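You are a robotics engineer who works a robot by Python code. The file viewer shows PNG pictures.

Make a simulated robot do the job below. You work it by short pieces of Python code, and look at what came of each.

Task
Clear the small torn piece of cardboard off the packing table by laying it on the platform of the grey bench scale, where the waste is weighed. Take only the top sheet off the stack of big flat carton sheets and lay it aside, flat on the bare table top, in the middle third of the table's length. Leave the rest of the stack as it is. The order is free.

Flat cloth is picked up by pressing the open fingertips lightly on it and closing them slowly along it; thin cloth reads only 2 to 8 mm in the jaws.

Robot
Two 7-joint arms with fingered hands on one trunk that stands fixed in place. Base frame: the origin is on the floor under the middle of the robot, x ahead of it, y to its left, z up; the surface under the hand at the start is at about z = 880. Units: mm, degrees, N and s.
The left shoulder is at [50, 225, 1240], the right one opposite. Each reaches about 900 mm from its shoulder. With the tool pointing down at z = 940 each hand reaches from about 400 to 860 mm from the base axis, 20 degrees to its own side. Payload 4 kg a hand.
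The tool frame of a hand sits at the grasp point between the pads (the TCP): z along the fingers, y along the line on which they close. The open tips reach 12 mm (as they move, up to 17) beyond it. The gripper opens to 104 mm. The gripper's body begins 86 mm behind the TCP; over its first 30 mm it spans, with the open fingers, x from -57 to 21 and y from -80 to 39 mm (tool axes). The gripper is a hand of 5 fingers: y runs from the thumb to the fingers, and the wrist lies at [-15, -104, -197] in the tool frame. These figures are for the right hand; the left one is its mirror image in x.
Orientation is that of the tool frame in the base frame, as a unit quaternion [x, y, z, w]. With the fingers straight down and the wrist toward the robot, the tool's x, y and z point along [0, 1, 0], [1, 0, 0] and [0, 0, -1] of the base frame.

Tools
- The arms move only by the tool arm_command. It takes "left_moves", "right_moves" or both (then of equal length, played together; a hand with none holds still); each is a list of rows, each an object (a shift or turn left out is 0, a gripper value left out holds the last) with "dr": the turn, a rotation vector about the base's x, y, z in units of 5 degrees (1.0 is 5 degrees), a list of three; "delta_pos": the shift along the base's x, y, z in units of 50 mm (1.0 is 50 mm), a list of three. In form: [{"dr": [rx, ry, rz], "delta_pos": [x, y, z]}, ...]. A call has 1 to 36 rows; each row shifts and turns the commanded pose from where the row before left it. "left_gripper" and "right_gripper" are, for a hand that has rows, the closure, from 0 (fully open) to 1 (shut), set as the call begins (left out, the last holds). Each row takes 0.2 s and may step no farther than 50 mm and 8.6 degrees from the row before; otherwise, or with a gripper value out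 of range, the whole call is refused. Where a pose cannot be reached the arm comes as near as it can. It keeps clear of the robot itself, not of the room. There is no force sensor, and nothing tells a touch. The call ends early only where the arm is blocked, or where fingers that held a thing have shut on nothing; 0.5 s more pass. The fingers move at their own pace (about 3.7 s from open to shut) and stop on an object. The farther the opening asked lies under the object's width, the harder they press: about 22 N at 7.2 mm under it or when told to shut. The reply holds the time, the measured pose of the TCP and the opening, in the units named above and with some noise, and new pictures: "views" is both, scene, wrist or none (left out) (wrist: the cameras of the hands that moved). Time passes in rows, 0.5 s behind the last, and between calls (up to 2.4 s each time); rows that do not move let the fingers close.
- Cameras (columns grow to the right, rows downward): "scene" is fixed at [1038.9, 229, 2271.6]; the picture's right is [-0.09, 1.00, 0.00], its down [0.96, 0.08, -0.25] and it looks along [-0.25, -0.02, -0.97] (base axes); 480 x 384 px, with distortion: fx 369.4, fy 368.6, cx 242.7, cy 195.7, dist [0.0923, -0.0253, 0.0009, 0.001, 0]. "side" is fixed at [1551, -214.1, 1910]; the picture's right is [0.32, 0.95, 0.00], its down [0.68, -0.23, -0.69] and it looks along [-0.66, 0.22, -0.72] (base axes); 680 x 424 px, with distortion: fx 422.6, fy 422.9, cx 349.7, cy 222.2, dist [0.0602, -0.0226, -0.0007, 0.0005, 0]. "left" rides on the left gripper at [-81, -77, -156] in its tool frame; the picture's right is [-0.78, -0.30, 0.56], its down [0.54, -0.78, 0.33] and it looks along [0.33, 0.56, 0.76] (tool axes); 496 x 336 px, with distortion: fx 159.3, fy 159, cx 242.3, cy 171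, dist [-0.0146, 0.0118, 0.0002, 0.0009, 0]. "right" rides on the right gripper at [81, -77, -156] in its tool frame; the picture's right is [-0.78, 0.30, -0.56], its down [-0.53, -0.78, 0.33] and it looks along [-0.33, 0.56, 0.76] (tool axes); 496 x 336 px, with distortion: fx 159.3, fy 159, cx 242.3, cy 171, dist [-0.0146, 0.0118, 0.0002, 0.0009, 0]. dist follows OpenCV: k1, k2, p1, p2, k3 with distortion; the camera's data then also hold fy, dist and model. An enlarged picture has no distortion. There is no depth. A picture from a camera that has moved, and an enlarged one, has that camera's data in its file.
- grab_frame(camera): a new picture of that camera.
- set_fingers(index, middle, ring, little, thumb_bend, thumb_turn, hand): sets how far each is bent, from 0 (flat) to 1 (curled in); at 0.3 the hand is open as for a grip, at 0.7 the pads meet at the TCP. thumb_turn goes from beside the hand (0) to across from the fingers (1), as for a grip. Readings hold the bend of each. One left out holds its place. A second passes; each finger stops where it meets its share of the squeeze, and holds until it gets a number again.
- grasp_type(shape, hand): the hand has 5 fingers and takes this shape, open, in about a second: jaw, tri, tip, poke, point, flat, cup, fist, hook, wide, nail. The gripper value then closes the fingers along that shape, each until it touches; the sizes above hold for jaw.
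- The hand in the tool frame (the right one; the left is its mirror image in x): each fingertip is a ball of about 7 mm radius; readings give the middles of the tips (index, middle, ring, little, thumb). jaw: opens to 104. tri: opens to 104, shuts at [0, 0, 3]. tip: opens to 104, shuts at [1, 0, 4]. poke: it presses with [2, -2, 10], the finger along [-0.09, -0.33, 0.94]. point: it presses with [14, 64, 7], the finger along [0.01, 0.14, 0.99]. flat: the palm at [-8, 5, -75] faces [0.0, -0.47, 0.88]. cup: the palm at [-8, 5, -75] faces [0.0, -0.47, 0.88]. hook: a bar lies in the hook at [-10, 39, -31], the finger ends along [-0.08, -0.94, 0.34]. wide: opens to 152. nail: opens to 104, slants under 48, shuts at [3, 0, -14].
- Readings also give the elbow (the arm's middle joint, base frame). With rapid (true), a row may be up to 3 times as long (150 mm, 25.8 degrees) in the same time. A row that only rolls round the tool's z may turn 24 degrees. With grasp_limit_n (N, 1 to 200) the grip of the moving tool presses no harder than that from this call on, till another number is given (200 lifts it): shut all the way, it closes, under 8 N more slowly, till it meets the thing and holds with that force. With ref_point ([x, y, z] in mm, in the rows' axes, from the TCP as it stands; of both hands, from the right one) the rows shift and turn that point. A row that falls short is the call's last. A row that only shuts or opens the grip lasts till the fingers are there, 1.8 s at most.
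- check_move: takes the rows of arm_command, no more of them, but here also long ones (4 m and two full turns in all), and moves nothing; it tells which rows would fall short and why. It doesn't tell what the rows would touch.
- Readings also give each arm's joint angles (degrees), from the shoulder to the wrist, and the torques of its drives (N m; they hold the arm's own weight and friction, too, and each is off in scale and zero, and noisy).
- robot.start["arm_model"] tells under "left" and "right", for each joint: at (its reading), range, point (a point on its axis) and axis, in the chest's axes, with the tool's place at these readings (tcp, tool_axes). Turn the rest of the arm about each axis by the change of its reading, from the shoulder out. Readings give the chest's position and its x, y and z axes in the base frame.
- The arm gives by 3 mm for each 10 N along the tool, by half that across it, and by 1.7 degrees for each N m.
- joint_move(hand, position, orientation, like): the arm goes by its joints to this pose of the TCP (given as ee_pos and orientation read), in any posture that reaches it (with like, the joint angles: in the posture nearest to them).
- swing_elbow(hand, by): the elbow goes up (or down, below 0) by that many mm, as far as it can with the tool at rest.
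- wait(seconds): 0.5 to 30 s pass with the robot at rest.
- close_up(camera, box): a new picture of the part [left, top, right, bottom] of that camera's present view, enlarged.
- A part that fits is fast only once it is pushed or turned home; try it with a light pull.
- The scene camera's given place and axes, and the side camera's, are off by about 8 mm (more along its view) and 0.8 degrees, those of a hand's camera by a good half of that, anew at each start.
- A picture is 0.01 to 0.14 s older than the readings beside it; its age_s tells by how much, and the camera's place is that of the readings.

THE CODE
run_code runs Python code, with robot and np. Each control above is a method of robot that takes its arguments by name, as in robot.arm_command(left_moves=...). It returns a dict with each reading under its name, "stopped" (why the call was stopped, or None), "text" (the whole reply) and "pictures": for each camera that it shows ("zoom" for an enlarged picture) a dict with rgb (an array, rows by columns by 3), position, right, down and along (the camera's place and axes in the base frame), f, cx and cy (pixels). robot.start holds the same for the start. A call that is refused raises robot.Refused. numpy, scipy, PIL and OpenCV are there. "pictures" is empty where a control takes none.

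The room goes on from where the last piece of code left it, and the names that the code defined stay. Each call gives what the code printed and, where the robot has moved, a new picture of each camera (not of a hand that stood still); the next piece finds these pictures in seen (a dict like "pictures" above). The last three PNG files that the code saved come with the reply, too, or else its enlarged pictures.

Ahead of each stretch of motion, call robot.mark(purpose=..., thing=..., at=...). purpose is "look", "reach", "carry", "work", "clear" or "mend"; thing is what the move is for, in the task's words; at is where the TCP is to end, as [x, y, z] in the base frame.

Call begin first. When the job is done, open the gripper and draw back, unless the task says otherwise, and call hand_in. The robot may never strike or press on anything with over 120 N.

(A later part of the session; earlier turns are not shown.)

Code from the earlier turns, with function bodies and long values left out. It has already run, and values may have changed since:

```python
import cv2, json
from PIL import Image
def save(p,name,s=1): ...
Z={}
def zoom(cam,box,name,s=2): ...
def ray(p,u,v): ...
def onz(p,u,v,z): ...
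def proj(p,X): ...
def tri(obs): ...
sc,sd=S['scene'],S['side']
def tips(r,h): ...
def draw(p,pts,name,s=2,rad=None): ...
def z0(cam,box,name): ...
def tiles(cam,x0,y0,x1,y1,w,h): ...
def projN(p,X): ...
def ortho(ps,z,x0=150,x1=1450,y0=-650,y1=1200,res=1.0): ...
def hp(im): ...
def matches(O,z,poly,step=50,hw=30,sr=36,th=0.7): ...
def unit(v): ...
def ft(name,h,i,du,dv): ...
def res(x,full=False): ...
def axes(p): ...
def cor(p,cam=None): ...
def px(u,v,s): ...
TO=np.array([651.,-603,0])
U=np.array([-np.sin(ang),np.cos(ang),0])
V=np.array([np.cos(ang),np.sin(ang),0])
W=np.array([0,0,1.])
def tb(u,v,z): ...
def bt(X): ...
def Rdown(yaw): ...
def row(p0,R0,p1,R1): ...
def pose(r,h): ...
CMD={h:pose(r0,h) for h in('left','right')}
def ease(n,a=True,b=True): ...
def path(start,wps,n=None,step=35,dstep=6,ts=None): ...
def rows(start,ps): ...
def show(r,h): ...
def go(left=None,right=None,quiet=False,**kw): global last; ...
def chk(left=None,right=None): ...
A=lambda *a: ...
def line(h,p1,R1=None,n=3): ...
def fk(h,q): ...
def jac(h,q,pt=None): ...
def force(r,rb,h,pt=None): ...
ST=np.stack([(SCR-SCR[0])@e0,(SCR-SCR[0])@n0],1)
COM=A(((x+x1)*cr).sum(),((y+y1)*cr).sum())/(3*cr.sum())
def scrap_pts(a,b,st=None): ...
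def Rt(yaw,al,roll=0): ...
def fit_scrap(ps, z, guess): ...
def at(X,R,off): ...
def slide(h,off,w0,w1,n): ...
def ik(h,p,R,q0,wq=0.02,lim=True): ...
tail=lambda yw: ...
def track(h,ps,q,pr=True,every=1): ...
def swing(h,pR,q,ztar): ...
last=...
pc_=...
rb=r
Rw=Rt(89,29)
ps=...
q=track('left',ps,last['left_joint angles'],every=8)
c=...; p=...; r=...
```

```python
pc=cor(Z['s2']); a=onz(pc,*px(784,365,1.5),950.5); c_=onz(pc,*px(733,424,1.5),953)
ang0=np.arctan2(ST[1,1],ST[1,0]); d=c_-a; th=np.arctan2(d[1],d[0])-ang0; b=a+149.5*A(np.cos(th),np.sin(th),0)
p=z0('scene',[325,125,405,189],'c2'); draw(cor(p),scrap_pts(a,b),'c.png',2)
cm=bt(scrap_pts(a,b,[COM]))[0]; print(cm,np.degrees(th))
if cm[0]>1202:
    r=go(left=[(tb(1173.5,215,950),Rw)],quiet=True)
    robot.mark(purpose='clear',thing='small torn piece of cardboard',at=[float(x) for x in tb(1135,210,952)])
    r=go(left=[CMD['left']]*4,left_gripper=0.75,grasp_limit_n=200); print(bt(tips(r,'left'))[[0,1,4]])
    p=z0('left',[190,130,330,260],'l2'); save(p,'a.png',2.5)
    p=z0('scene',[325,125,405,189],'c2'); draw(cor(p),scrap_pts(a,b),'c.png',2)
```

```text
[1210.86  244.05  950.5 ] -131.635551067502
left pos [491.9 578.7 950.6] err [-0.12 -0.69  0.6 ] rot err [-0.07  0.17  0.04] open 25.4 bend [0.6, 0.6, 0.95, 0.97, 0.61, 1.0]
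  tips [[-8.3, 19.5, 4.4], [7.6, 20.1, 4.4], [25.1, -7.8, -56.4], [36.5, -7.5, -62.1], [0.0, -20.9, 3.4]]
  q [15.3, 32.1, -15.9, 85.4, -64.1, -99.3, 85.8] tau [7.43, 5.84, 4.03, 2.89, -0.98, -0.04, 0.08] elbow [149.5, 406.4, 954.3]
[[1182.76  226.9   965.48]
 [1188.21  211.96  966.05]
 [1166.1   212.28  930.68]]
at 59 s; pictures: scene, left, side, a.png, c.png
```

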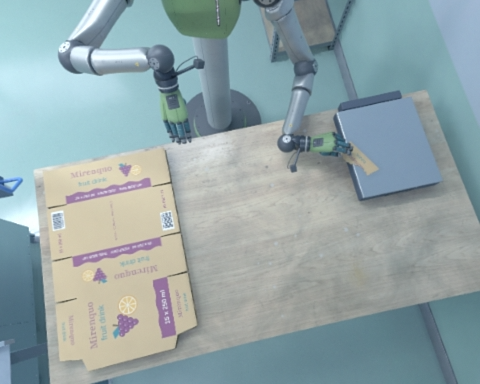

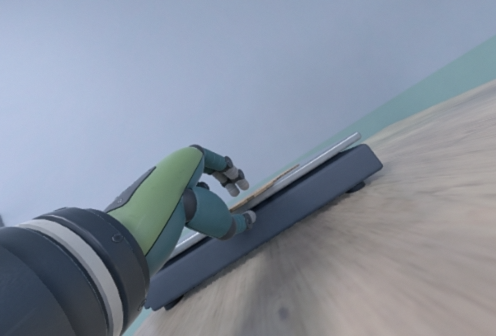

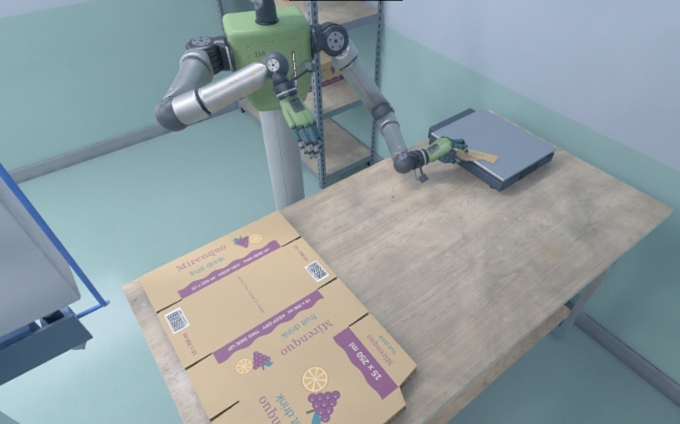

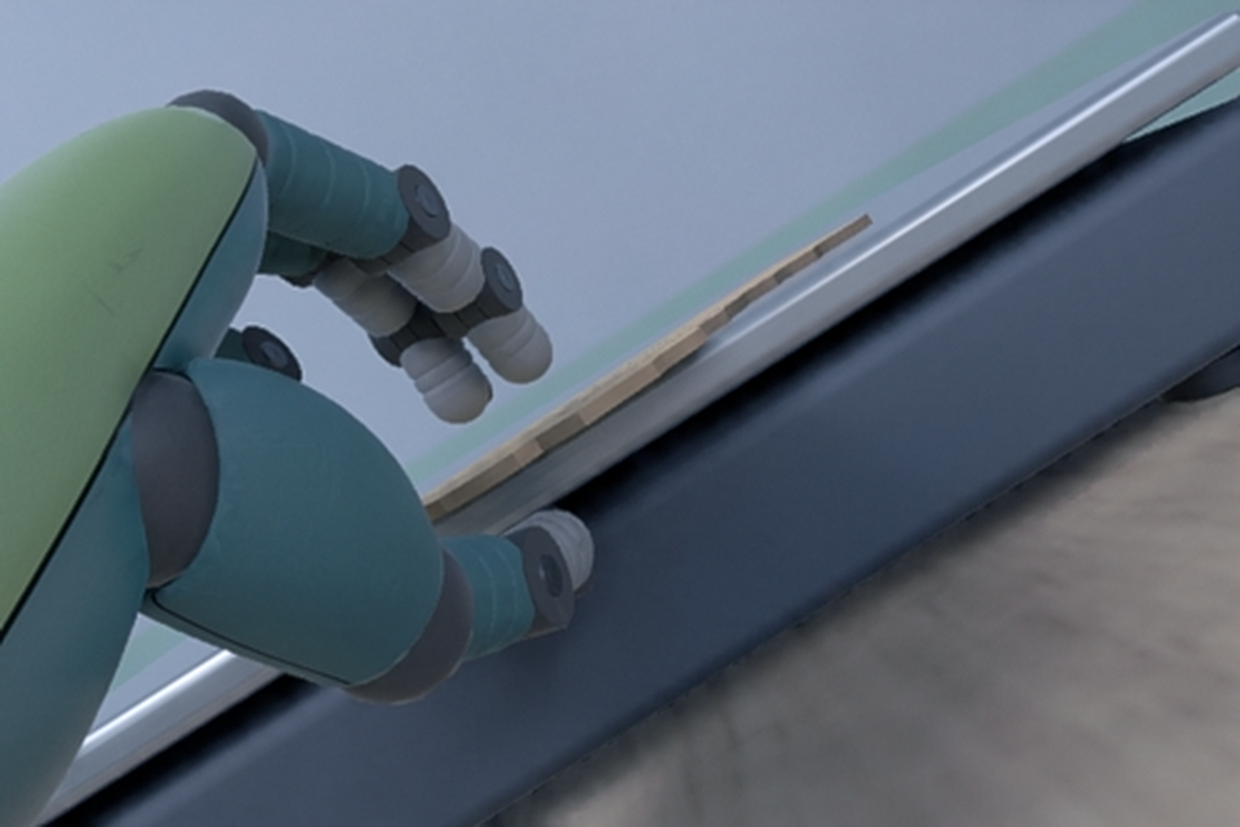

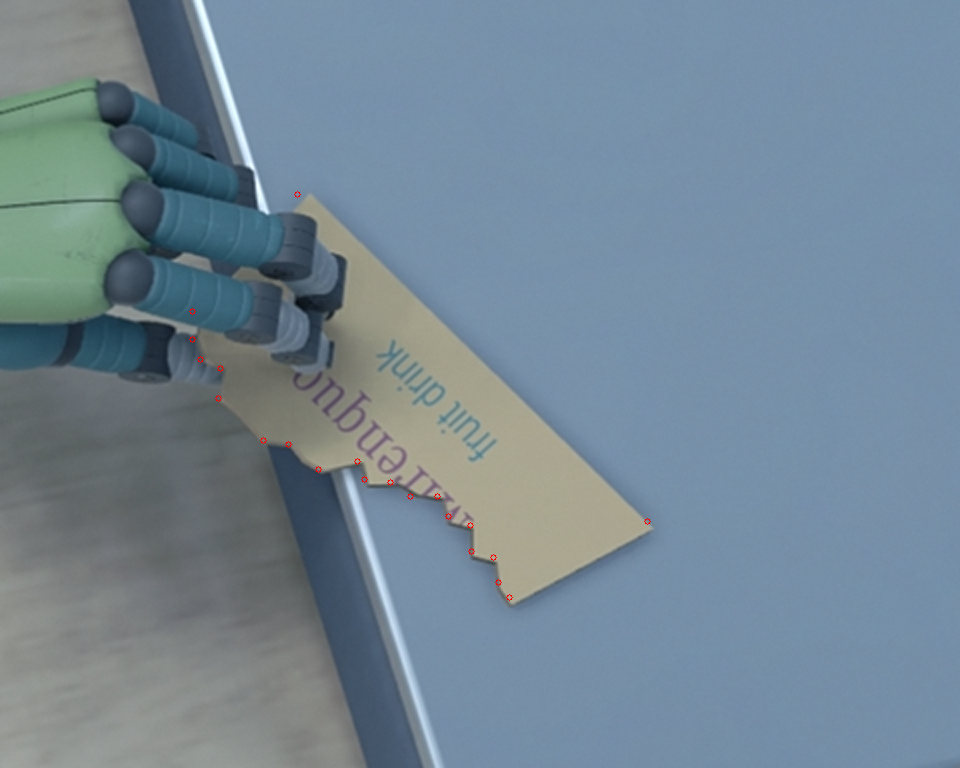

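```python
FF=A(11,95,-24)
ps=path(CMD['left'],[(tb(1138,205,953),Rt(86,31)),(tb(1132,203,985),Rt(76,44)),at(tb(1216,246,1020),Rt(50,80),FF)],step=18,dstep=7)
print(len(ps)); c=chk(left=ps+[at(tb(1216,246,953),Rt(50,80),FF),at(tb(1316,236,953),Rt(50,80),FF)]); print(c)
q=track('left',ps,last['left_joint angles'],every=20)
th_=np.array(last['left_fingertips'])[4]
print([bt(p_+R_@th_).round(0).tolist() for p_,R_ in ps])
if c.startswith('every'):
    robot.mark(purpose='reach',thing='small torn piece of cardboard',at=[float(x) for x in at(tb(1216,246,956),Rt(50,80),FF)[0]])
    r=go(left=ps,quiet=True)
    if not r['stopped']:
        r=robot.grasp_type(shape='flat',hand='left'); last=r; rb=r; show(r,'left'); print(bt(tips(r,'left')))
    c=proj(cor(sd,'side'),tb(1190,235,990)); p=z0('side',[c[0]-70,c[1]-50,c[0]+70,c[1]+40],'s2'); save(p,'b.png',1.5)
```

```text
15
every row is in reach
left fingertips at the last pose, as now bent (base frame): [[439.0, 655.0, 913.0], [426.0, 666.0, 913.0], [389.0, 649.0, 967.0], [379.0, 655.0, 973.0], [406.0, 630.0, 907.0]]
[15.0, 32.0, -16.0, 86.0, -64.0, -100.0, 86.0] 0.0 [146.0, 405.0, 955.0]
[1.0, 43.0, 20.0, 116.0, 12.0, -91.0, 44.0] 0.0 [75.0, 468.0, 989.0]
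[[1161.0, 211.0, 930.0], [1151.0, 208.0, 931.0], [1138.0, 204.0, 932.0], [1130.0, 202.0, 934.0], [1125.0, 199.0, 949.0], [1122.0, 197.0, 965.0], [1122.0, 195.0, 968.0], [1122.0, 192.0, 969.0], [1124.0, 188.0, 971.0], [1127.0, 182.0, 972.0], [1131.0, 176.0, 972.0], [1137.0, 170.0, 973.0], [1142.0, 164.0, 973.0], [1147.0, 161.0, 973.0], [1149.0, 159.0, 973.0]]
left pos [459.6 553.3 981. ] err [ 0.3  -0.56  1.13] rot err [-0.18 -0.19 -0.17] open 96.1 bend [0.05, 0.02, 0.04, 0.16, 0.34, 0.14]
  tips [[-12.1, 92.3, -20.6], [10.1, 102.6, -16.5], [32.8, 92.7, -18.8], [56.0, 66.5, -27.0], [-46.3, 52.4, -45.1]]
  q [1.4, 43.0, 19.4, 115.7, 12.2, -91.1, 43.8] tau [4.57, 8.49, 5.13, 2.04, -0.66, 0.47, 0.06] elbow [75.8, 469.4, 989.2]
[[1194.6   256.61 1017.35]
 [1219.18  254.14 1015.  ]
 [1233.12  233.56 1015.44]
 [1238.51  198.18 1018.87]
 [1142.65  237.58 1034.71]]
at 63 s; pictures: scene, left, side, b.png
```

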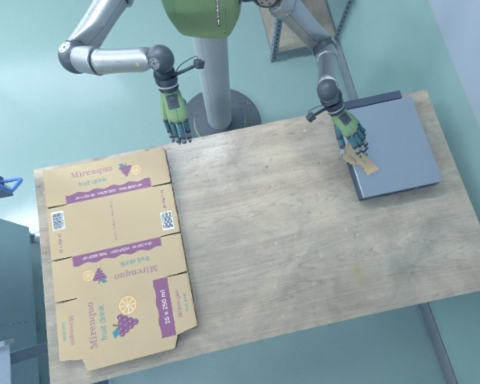

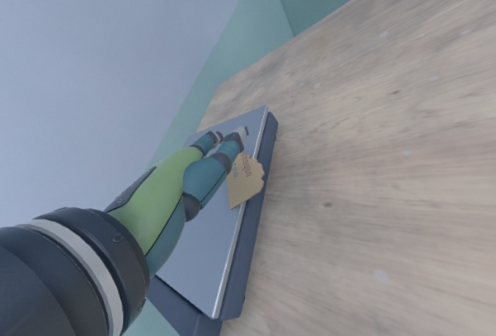

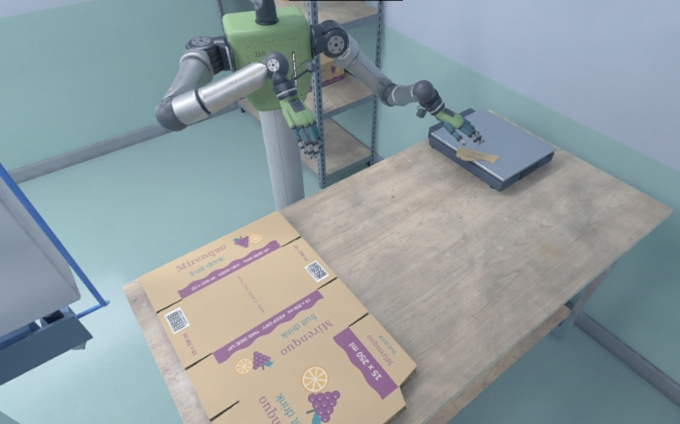

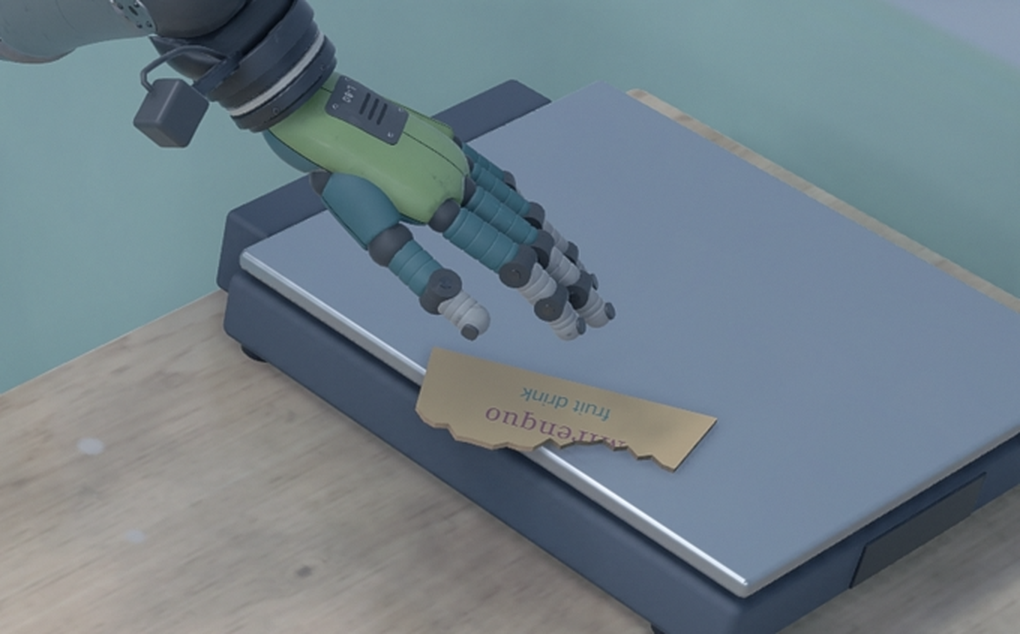

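```python
pc=cor(Z['s2']); a,b=[onz(pc,*px(u,v,1.5),950.5) for u,v in((717,417),(432,348))]
g=scrap_pts(a,b,[(64,20)])[0]; print(bt(g),np.linalg.norm(a-b))
r=robot.set_fingers(index=0.14,middle=0.10,ring=0.03,little=0.03,hand='left')
F2=A(1,87,-8.5); Rp=Rt(50,84)
robot.mark(purpose='reach',thing='small torn piece of cardboard',at=[float(x) for x in at(g+A(0,0,4),Rp,F2)[0]])
r=go(left=path(CMD['left'],[at(g+A(0,0,16),Rp,F2)],n=5)); rb=r; t=tips(r,'left'); print(bt(t)); t2=t.copy(); t2[:,2]=950.5
c=proj(cor(sd,'side'),tb(1210,235,960)); p=z0('side',[c[0]-57,c[1]-40,c[0]+57,c[1]+30],'s2'); draw(cor(p),list(t)+list(t2),'b.png',1.5)
```

```text
[1229.61  256.38  950.5 ] 149.56677164300302
left pos [459.7 577.1 949.5] err [-0.01 -2.21  0.55] rot err [-0.17 -0.07 -0.07] open 39.2 bend [0.14, 0.1, 0.03, 0.03, 0.33, 0.06]
  tips [[-8.8, 80.5, -9.4], [11.7, 93.2, -8.5], [31.8, 93.6, -21.2], [53.7, 73.0, -32.4], [-39.4, 56.4, -45.8]]
  q [1.1, 42.9, 20.8, 108.7, 15.4, -87.1, 40.9] tau [4.83, 8.39, 5.12, 2.84, -0.62, 0.41, 0.13] elbow [73.5, 470.5, 988.6]
[[1215.68  255.35  967.17]
 [1239.81  255.32  967.53]
 [1256.43  243.91  980.15]
 [1263.61  213.95  989.1 ]
 [1175.14  247.92 1000.98]]
at 66 s; pictures: scene, left, side, b.png
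```

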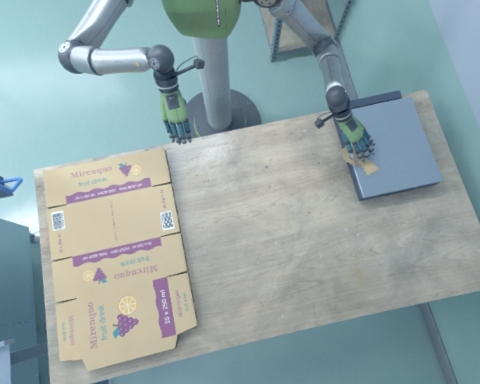

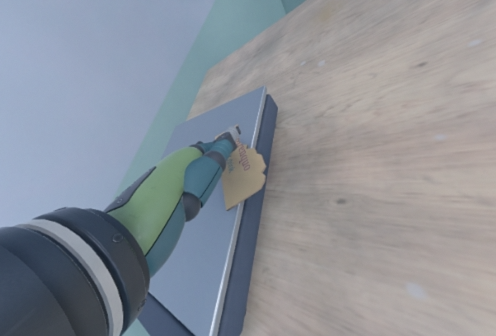

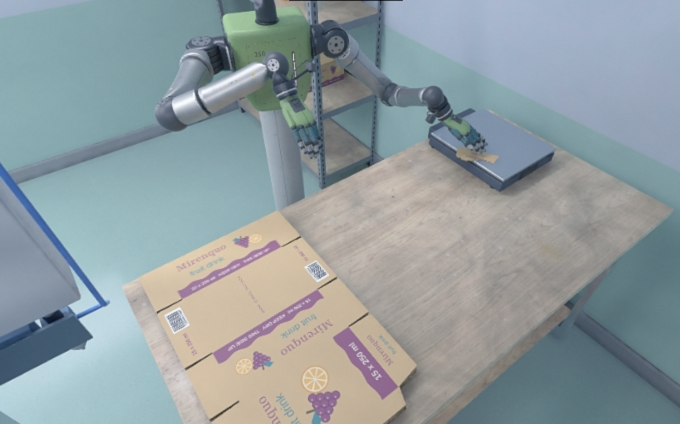

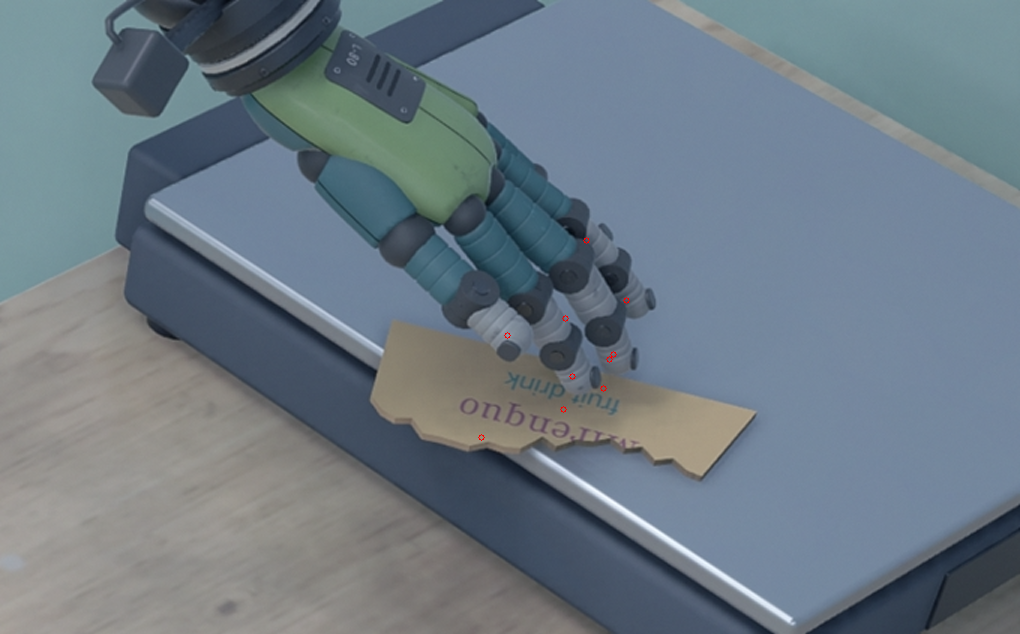

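```python
gb=bt(g)+A(-2,0,0)
r=go(left=[at(tb(gb[0],gb[1],z),Rp,F2) for z in(961,955,951.5)],quiet=True); print(force(r,rb,'left',g),r['left_bend'],bt(tips(r,'left'))[:2])
robot.mark(purpose='carry',thing='small torn piece of cardboard',at=[float(x) for x in at(tb(gb[0]+105,gb[1]-20,952),Rp,F2)[0]])
r=go(left=slide('left',F2,(gb[0],gb[1],951.5,50,84),(gb[0]+105,gb[1]-20,951.5,50,84),8)); print(bt(tips(r,'left'))[:2])
c=proj(cor(sd,'side'),tb(1290,225,960)); p=z0('side',[c[0]-57,c[1]-40,c[0]+57,c[1]+30],'s2'); save(p,'b.png',1.5)
```

```text
[-0.16 -0.24  3.03] [0.14, 0.1, 0.03, 0.02, 0.33, 0.06] [[1214.26  256.3   958.04]
 [1237.72  256.    957.79]]
left pos [408.7 670.4 937.8] err [-0.09 -0.66  3.85] rot err [ 0.41 -0.51 -0.33] open 39.7 bend [0.11, 0.09, 0.03, 0.03, 0.33, 0.06]
  tips [[-8.2, 83.0, -10.4], [13.9, 92.9, -9.5], [31.8, 93.6, -21.2], [53.2, 74.1, -33.4], [-39.4, 56.4, -45.8]]
  q [-9.6, 44.8, 35.8, 101.3, 23.7, -76.1, 30.6] tau [2.72, 9.35, 4.92, 1.94, -0.28, 0.18, 0.13] elbow [26.9, 476.7, 1001.6]
[[1321.5   237.41  957.75]
 [1345.53  234.28  957.95]]
at 69 s; pictures: scene, left, side, b.png
```

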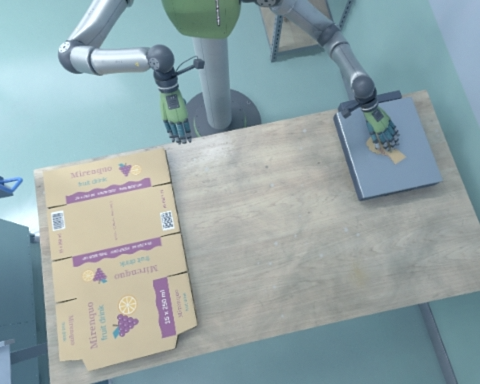

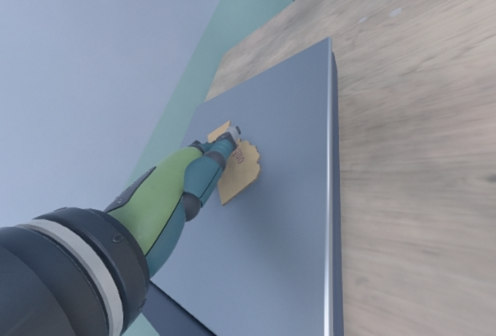

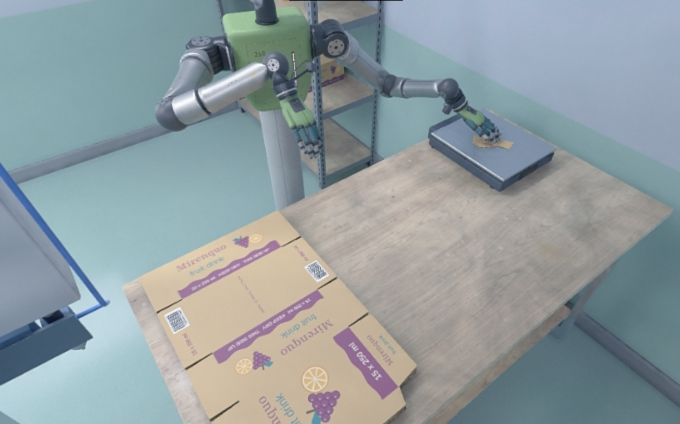

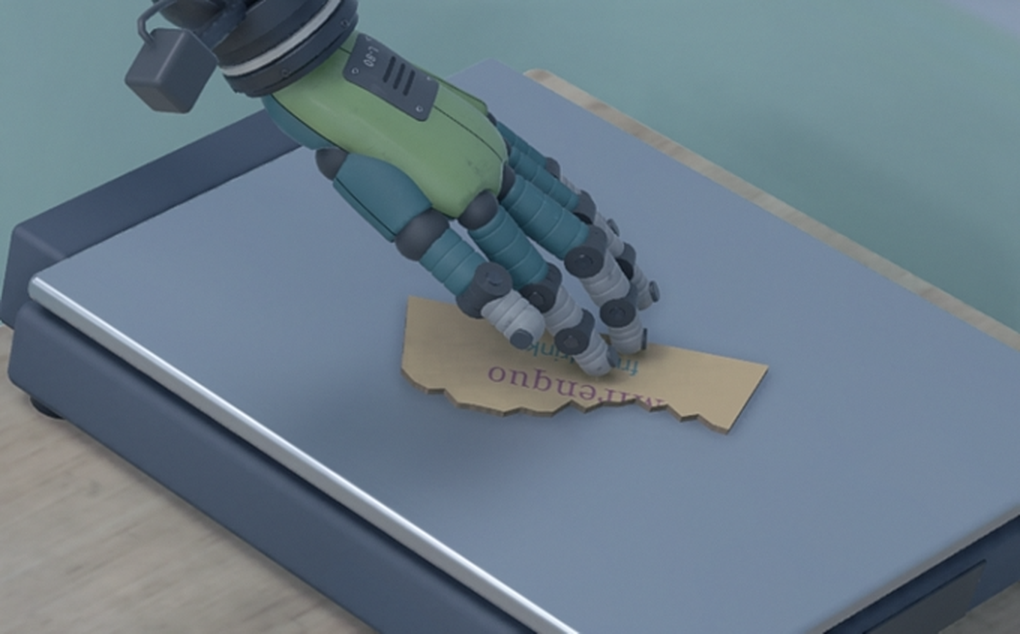

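```python
# stack edge from the earlier hand-camera close-up
p3=cor(Z['l3'])
print('top',bt(onz(p3,*px(494,230,2.5),916)),'2nd',bt(onz(p3,*px(470,302,2.5),913)),'5th',bt(onz(p3,*px(441,381,2.5),904)),'9th',bt(onz(p3,*px(436,501,2.5),892)),'bottom',bt(onz(p3,*px(468,600,2.5),880)))
p4=cor(Z['r_stack1'],'right')
print('near: top',bt(onz(p4,*px(500,140,2),916)),'2nd',bt(onz(p4,*px(474,140,2),913)),'bottom',bt(onz(p4,*px(254,498,2),880)))
p5=cor(Z['s_stack1'],'side'); print('far: top',bt(onz(p5,*px(643,171,1.5),916)),'2nd',bt(onz(p5,*px(649,167,1.5),913)))
OFF={'left':A(1.5,87,-9),'right':A(-1.5,87,-9)}
XS={'left':370.,'right':150.}; VS={'left':290.,'right':290.}; RS={'left':Rt(-8,84),'right':Rt(16,84)}
U0=52.; UE=505.5
def theta(d):
    full=np.arcsin(min(1,33/max(450-(UE-U0-d),34)))
    s=np.clip((d-175)/60,0,1); s=s*s*(3-2*s)
    k=np.clip((d-452)/22,0,1)
    return min(full,np.radians(9))*s if d<235 else full
def handpt(h,d,press=4.,du=0):
    xp=UE-U0-d; th=theta(min(d,453)); x=XS[h]; xp=max(xp,0)
    z=913-(x-xp)*np.sin(th)+9.6*np.cos(th); u=U0+d+xp+(x-xp)*np.cos(th)+3*np.sin(th)
    k=np.clip((d-453)/20,0,1); z=z*(1-k)+889.6*k
    return tb(u+du,VS[h],z-press)
def hp_(h,d,press=4.,du=0): return at(handpt(h,d,press,du),RS[h],OFF[h])
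for d in(0,100,175,190,205,220,235,260,350,450,470,523): print(d,np.degrees(theta(d)).round(1),bt(handpt('left',d)),bt(handpt('right',d)))
n=26
pl0=CMD['left']
apL=path(pl0,[(pl0[0]+A(0,0,22),pl0[1]),at(tb(1200,240,1020),Rt(42,84),OFF['left']),at(tb(650,280,1000),Rt(4,84),OFF['left']),hp_('left',0,-14)],n=n,ts=[0,.04,.19,.74,1])
apR=path(CMD['right'],[at(tb(330,230,1040),Rt(17,86),OFF['right']),hp_('right',0,-14)],n=n)
ds=[0,100,175,235,350,450,475,523]
print(chk(left=apL+[hp_('left',d) for d in ds],right=apR+[hp_('right',d) for d in ds]))
for h,ap in(('left',apL),('right',apR)):
    print(h,max(np.linalg.norm(x['delta_pos']) for x in rows(CMD[h],ap)))
    q=track(h,ap,last[h+'_joint angles'],every=8); track(h,[hp_(h,d) for d in range(0,530,35)],q,every=5)
```

```text
top [625.27  -5.68 916.  ] 2nd [627.77 -10.38 913.  ] 5th [629.72 -14.62 904.  ] 9th [631.07 -23.1  892.  ] bottom [629.53 -31.17 880.  ]
near: top [499.77  95.12 916.  ] 2nd [503.36  93.72 913.  ] bottom [503.73  28.74 880.  ]
far: top [503.54 700.71 916.  ] 2nd [507.09 700.04 913.  ]
0 0.0 [422.  290.  918.6] [202.  290.  918.6]
100 0.0 [522.  290.  918.6] [302.  290.  918.6]
175 0.0 [597.  290.  918.6] [377.  290.  918.6]
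190 1.4 [612.04 290.   915.98] [392.11 290.   921.38]
205 4.5 [626.86 290.   909.04] [407.54 290.   926.3 ]
220 7.4 [641.25 290.   900.95] [423.08 290.   929.27]
235 8.2 [655.88 290.   896.91] [438.13 290.   928.27]
260 7.4 [680.92 290.   895.81] [462.75 290.   924.12]
350 5.5 [771.07 290.   893.18] [552.07 290.   914.13]
450 4.2 [871.22 290.   891.49] [651.82 290.   907.75]
470 4.1 [891.22 290.   886.47] [671.82 290.   888.89]
523 3.6 [944.22 290.   885.6 ] [724.82 290.   885.6 ]
every row is in reach
left fingertips at the last pose, as now bent (base frame): [[631.0, 376.0, 891.0], [643.0, 396.0, 889.0], [645.0, 413.0, 899.0], [627.0, 438.0, 910.0], [595.0, 347.0, 920.0]]
right fingertips at the last pose, as now bent (base frame): [[674.0, 175.0, 870.0], [679.0, 159.0, 869.0], [684.0, 142.0, 873.0], [684.0, 127.0, 892.0], [563.0, 137.0, 859.0]]
left 0.9582305875391219
[-9.0, 45.0, 36.0, 101.0, 24.0, -77.0, 31.0] 0.0 [28.0, 482.0, 1003.0]
[10.0, 45.0, 7.0, 122.0, 22.0, -96.0, 42.0] 0.0 [113.0, 475.0, 1003.0]
[39.0, 18.0, -31.0, 105.0, 8.0, -95.0, 40.0] 0.0 [274.0, 323.0, 989.0]
[55.0, -10.0, -43.0, 55.0, 5.0, -67.0, 37.0] 0.0 [337.0, 148.0, 1054.0]
[55.0, -12.0, -43.0, 52.0, 5.0, -65.0, 37.0] 0.0 [339.0, 141.0, 1059.0]
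[55.0, -12.0, -44.0, 50.0, 4.0, -63.0, 37.0] 0.0 [336.0, 140.0, 1055.0]
[40.0, 12.0, -39.0, 86.0, 13.0, -73.0, 30.0] 0.0 [284.0, 287.0, 986.0]
[26.0, 34.0, -29.0, 100.0, 26.0, -66.0, 24.0] 0.0 [198.0, 413.0, 984.0]
[11.0, 55.0, -15.0, 100.0, 48.0, -51.0, 11.0] 0.0 [107.0, 509.0, 1043.0]
right 0.44146734975531576
[87.0, 24.0, -66.0, 106.0, 61.0, -93.0, 56.0] 0.0 [377.0, -352.0, 1232.0]
[79.0, 40.0, -66.0, 102.0, 60.0, -78.0, 40.0] 0.0 [324.0, -438.0, 1193.0]
[71.0, 45.0, -65.0, 82.0, 63.0, -59.0, 18.0] 0.0 [298.0, -461.0, 1163.0]
[68.0, 33.0, -62.0, 43.0, 76.0, -45.0, -15.0] 0.0 [334.0, -402.0, 1135.0]
[68.0, 32.0, -61.0, 40.0, 77.0, -44.0, -17.0] 0.0 [337.0, -397.0, 1134.0]
[67.0, 31.0, -61.0, 38.0, 78.0, -43.0, -19.0] 0.0 [338.0, -391.0, 1127.0]
[62.0, 31.0, -67.0, 69.0, 50.0, -48.0, 24.0] 0.0 [327.0, -392.0, 1103.0]
[60.0, 18.0, -70.0, 77.0, 32.0, -59.0, 45.0] 0.0 [348.0, -315.0, 1078.0]
[58.0, -3.0, -76.0, 66.0, 20.0, -64.0, 57.0] 0.0 [350.0, -185.0, 1062.0]
at 69 s; pictures: scene, side
```

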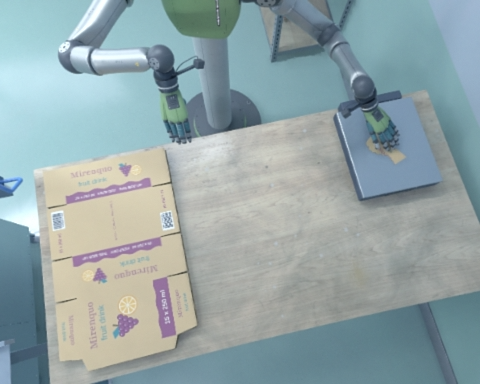

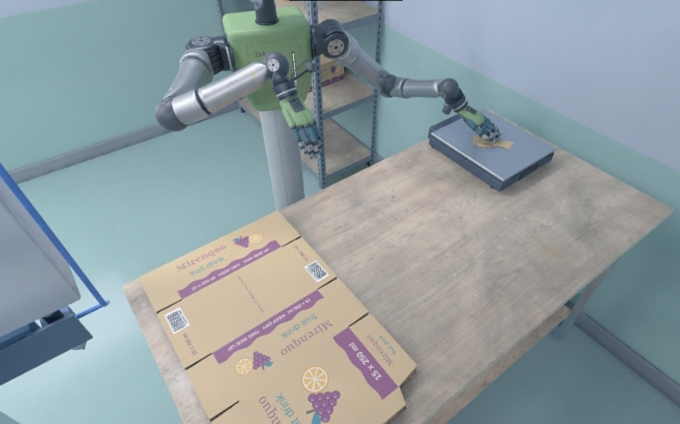

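```python
n=29
apL=path(pl0,[(pl0[0]+A(0,0,22),pl0[1]),at(tb(1200,240,1020),Rt(42,84),OFF['left']),at(tb(650,280,1000),Rt(4,84),OFF['left']),hp_('left',0,-14)],n=n,ts=[0,.05,.2,.74,1])
apR=path(CMD['right'],[at(tb(330,230,1050),Rt(17,86),OFF['right']),hp_('right',0,-26)],n=n,ts=[0,.5,1])
robot.mark(purpose='reach',thing='top sheet of the stack of big flat carton sheets',at=[float(x) for x in hp_('right',0)[0]])
r=robot.set_fingers(index=0.14,middle=0.10,ring=0.03,little=0.03,thumb_bend=0.28,thumb_turn=0.15,hand='right')
r=go(left=apL,right=apR); rb=r
for h in('left','right'): print(bt(tips(r,h)))
p=z0('scene',[335,110,435,190],'c2'); save(p,'a.png',1.5)
```

```text
left pos [ 710.9 -101.3  919.3] err [-0.2   0.21  0.74] rot err [ 0.24 -0.19  0.14] open 39.4 bend [0.14, 0.1, 0.03, 0.03, 0.33, 0.06]
  tips [[-8.4, 80.9, -8.8], [10.9, 91.8, -7.9], [31.8, 93.6, -21.2], [53.2, 74.1, -33.4], [-39.4, 56.4, -45.8]]
  q [62.6, -6.4, -61.1, 51.6, 18.8, -63.4, 47.0] tau [13.62, -3.19, 4.76, 2.46, -0.6, 0.38, 0.09] elbow [358.2, 167.7, 1090.7]
right pos [ 780.8 -343.1  930.2] err [-0.71  0.17 -0.36] rot err [-0.09 -0.15  0.02] open 146.3 bend [0.14, 0.1, 0.03, 0.0, 0.29, 0.16]
  tips [[9.2, 80.3, -8.7], [-10.7, 93.0, -7.0], [-32.1, 94.2, -21.1], [-52.2, 76.6, -35.7], [103.3, -40.6, -62.1]]
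  q [68.5, 32.8, -60.6, 41.3, 76.5, -45.6, -16.4] tau [20.46, 2.61, 3.96, 3.91, 0.2, 1.2, 0.21] elbow [334.6, -398.2, 1138.1]
[[416.14 280.12 936.69]
 [428.72 298.39 937.05]
 [447.31 307.82 950.56]
 [475.56 298.53 960.7 ]
 [400.48 241.03 970.71]]
[[213.38 283.1  947.39]
 [193.04 295.2  947.1 ]
 [171.7  294.14 961.29]
 [152.31 274.39 973.98]
 [311.94 160.58 987.39]]
at 77 s; pictures: scene, right, left, side, a.png
```

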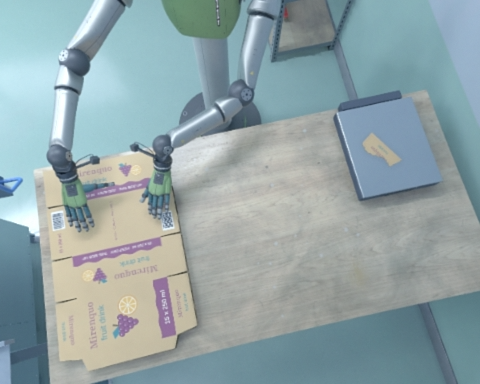

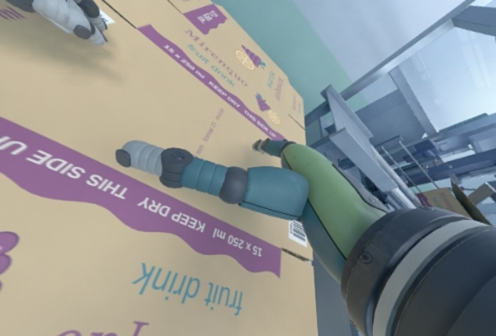

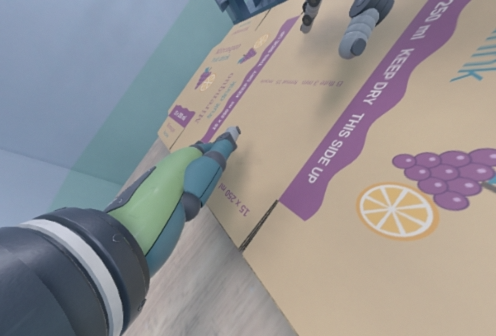

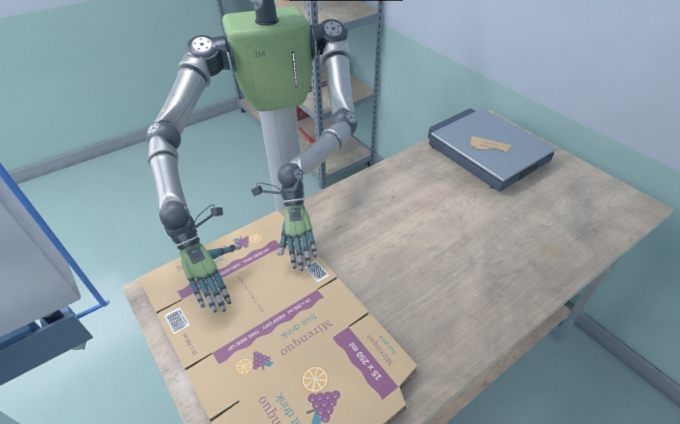

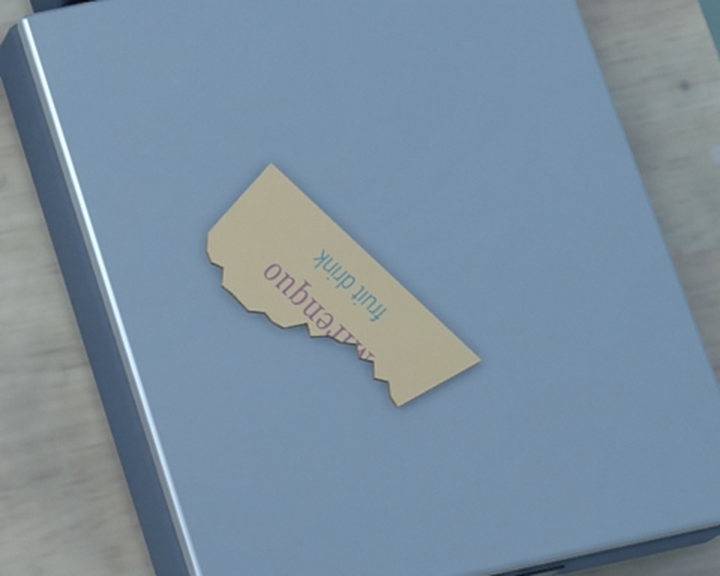

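```python
XS['left']=362.; OFF['right']=A(-0.8,86.7,-7.8); OFF['left']=A(1.3,86.4,-9.0)
robot.mark(purpose='reach',thing='top sheet of the stack of big flat carton sheets',at=[float(x) for x in hp_('right',0)[0]])
r=go(left=[hp_('left',0,p_) for p_ in(-9,-3,1.5,4)],right=[hp_('right',0,p_) for p_ in(-17,-6,1,4)])
for h in('left','right'): t=tips(r,h); print(h,force(r,rb,h,t[:2].mean(0)),bt(t)[:2])
```

```text
left pos [ 715.4 -109.7  903.9] err [ 1.2  -0.7   3.28] rot err [-0.19 -0.73 -0.13] open 38.3 bend [0.15, 0.1, 0.03, 0.03, 0.33, 0.06]
  tips [[-10.0, 79.2, -8.1], [10.2, 92.1, -6.9], [31.8, 93.6, -21.2], [53.2, 74.1, -33.4], [-39.4, 56.4, -45.8]]
  q [65.5, -6.8, -69.9, 47.3, 24.1, -58.2, 51.5] tau [11.77, -2.96, 3.64, 1.27, -0.04, -0.01, 0.02] elbow [365.8, 167.5, 1102.3]
right pos [ 781.  -344.2  902.2] err [-0.87 -0.3   0.42] rot err [ 0.05 -0.54 -0.04] open 147.0 bend [0.13, 0.1, 0.03, 0.0, 0.29, 0.16]
  tips [[8.8, 81.6, -10.0], [-9.9, 93.0, -7.5], [-32.1, 94.2, -21.1], [-53.0, 75.1, -34.6], [103.3, -40.6, -62.1]]
  q [66.6, 31.2, -59.8, 37.9, 77.7, -42.7, -19.8] tau [19.43, 1.72, 2.31, 4.31, 0.1, 0.62, 0.11] elbow [339.8, -393.1, 1127.6]
left [-0.53  0.5   3.8 ] [[405.89 279.33 921.27]
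 [418.31 299.87 921.57]]
right [ 0.8  -1.05  1.99] [[211.74 283.95 921.41]
 [192.63 294.88 920.26]]
at 78 s; pictures: scene, right, left, side
```

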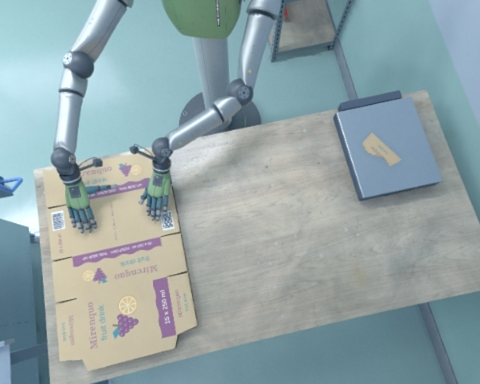

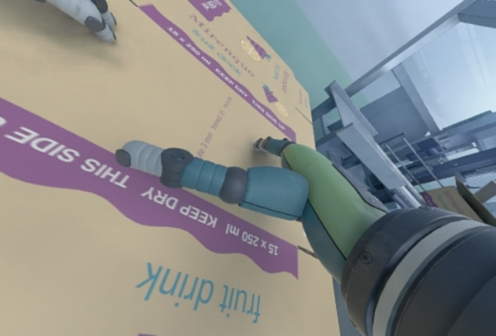

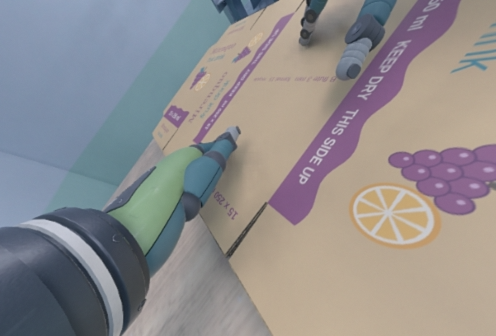

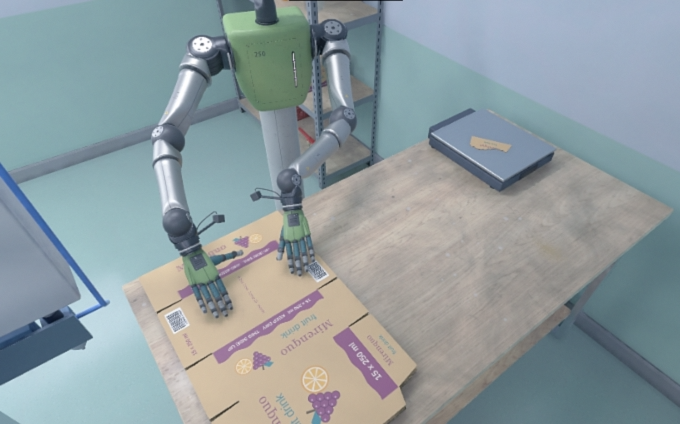

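```python
def orthot(ps,z,u0,u1,v0,v1,res=1.):
    us=np.arange(u0,u1,res); vs=np.arange(v0,v1,res)
    X=TO+us[None,:,None]*U+vs[:,None,None]*V+z*W
    out=np.zeros(X.shape[:2]+(3,),np.uint8); best=np.zeros(X.shape[:2])
    for p in ps:
        u,v=projN(p,X); H,W_=p['rgb'].shape[:2]
        m=np.minimum(np.minimum(u,W_-1-u),np.minimum(v,H-1-v))
        im=cv2.remap(np.array(p['rgb']).astype(np.uint8),u.astype(np.float32),v.astype(np.float32),cv2.INTER_LINEAR)
        k=m>best; out[k]=im[k]; best[k]=m[k]
    return out
def topview(z,name,u1=800,x1=260,lines=()):
    global TS
    TS=[cor(p) for p in tiles('scene',20,100,x1,384,160,128)]
    im=orthot(TS,z,0,u1,0,800,0.8)
    for u in lines:
        for v in range(0,1000,40): cv2.line(im,(int(u/.8),v),(int(u/.8),v+8),(255,0,0),1)
    Image.fromarray(im).save(name)
PR={'left':3.5,'right':4.}
def drag(ds,du=0):
    r=go(left=[hp_('left',d,PR['left'],du) for d in ds],right=[hp_('right',d,PR['right'],du) for d in ds],quiet=True)
    for h in('left','right'):
        t=tips(r,h); print(h,'tips',bt(t)[:2].round(1).tolist(),'cmd',bt(handpt(h,ds[-1],PR[h],du)),'err',pose(r,h)[0]-CMD[h][0],r[h+'_bend'][:2],r[h+'_joint torques'])
    return r
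robot.mark(purpose='carry',thing='top sheet of the stack of big flat carton sheets',at=[float(x) for x in hp_('right',523)[0]])
r=drag([3,10,20,30,37,40])
topview(914,'a.png',lines=(56,92,542))
```

```text
left tips [[450.2, 282.0, 921.5], [459.2, 301.9, 923.6]] cmd [454.  290.  919.1] err [ 0.49 -0.33  2.18] [0.13, 0.08] [13.06, -2.06, 5.77, 0.31, -0.46, 0.03, 0.0]
right tips [[252.9, 285.7, 922.7], [224.5, 296.2, 923.0]] cmd [242.  290.  918.6] err [-0.08 -1.04  1.12] [0.11, 0.09] [18.63, 1.83, 3.86, 3.06, -0.05, 0.74, 0.04]
at 80 s; pictures: scene, right, left, side, a.png
```

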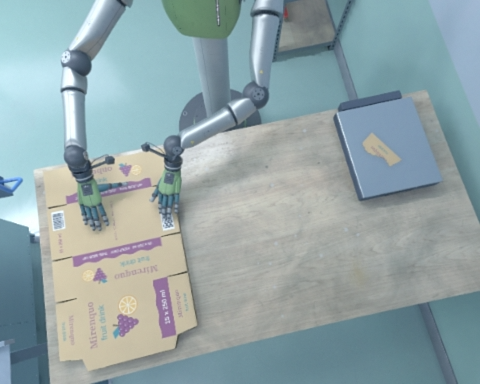

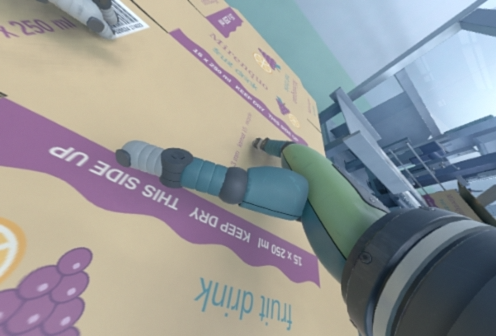

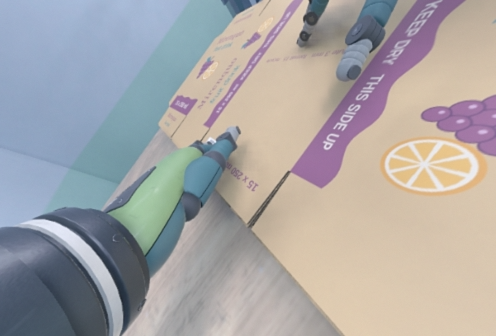

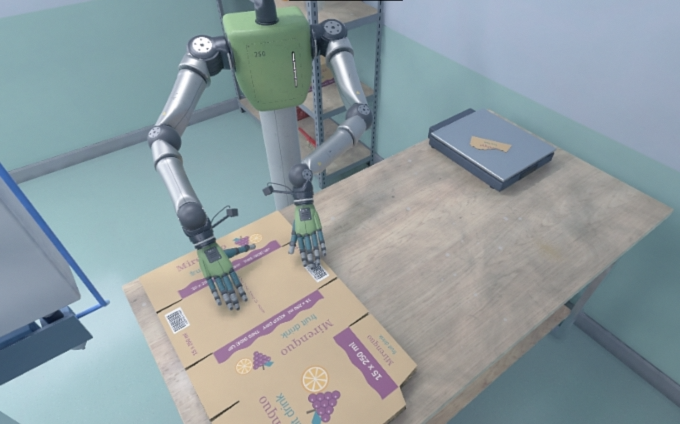

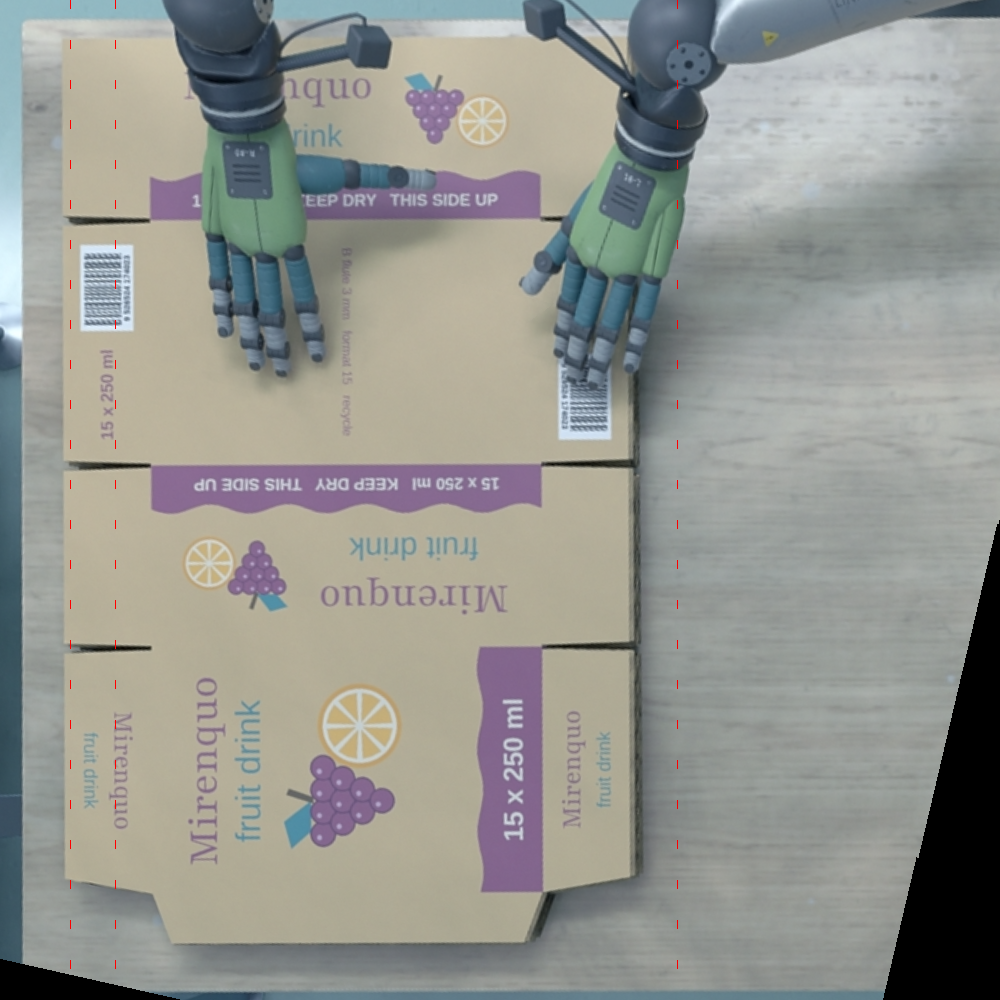

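```python
XS={'left':402.,'right':190.}
robot.mark(purpose='mend',thing='top sheet of the stack of big flat carton sheets',at=[float(x) for x in hp_('right',20,10)[0]])
rb2=last
PR={'left':9.5,'right':10.}
r=go(left=[hp_('left',0,7),hp_('left',0,9.5)]+[hp_('left',d,9.5) for d in(3,8,14,19,22)],right=[hp_('right',0,7),hp_('right',0,10)]+[hp_('right',d,10) for d in(3,8,14,19,22)])
for h in('left','right'): t=tips(r,h); print(h,force(r,rb2,h,t[:2].mean(0)),bt(t)[:3])
topview(914,'a.png',lines=(52,74,524))
```

```text
left pos [695.7 -53.1 901.3] err [ 0.7  -3.05  6.18] rot err [-0.22 -1.55 -0.7 ] open 39.4 bend [0.14, 0.11, 0.03, 0.03, 0.33, 0.06]
  tips [[-9.5, 78.7, -7.8], [14.0, 91.2, -7.7], [31.8, 93.6, -21.2], [53.2, 74.1, -33.4], [-39.4, 56.4, -45.8]]
  q [66.0, 6.4, -77.1, 64.6, 27.9, -60.1, 57.8] tau [9.09, -0.62, 3.63, -0.16, 0.47, -0.7, 0.02] elbow [370.7, 246.5, 1102.9]
right pos [ 763.8 -287.9  898.4] err [ 1.13 -2.96  2.62] rot err [ 0.06 -1.11 -0.3 ] open 146.1 bend [0.09, 0.08, 0.03, 0.0, 0.29, 0.16]
  tips [[12.5, 85.6, -13.1], [-5.8, 95.5, -10.3], [-32.1, 94.2, -21.1], [-53.4, 75.7, -37.1], [103.3, -40.6, -62.1]]
  q [63.7, 33.9, -63.6, 53.2, 66.6, -41.5, -0.7] tau [16.27, -1.22, 2.31, 4.04, 0.2, 0.05, -0.01] elbow [326.2, -406.9, 1115.9]
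left [ 1.95 -0.63  4.7 ] [[465.9  277.28 919.39]
 [481.31 298.93 920.94]
 [496.93 307.47 934.64]]
right [-0.04 -3.02  3.43] [[273.86 288.61 921.9 ]
 [255.15 298.02 920.42]
 [229.02 294.33 931.09]]
at 82 s; pictures: scene, right, left, side, a.png
```

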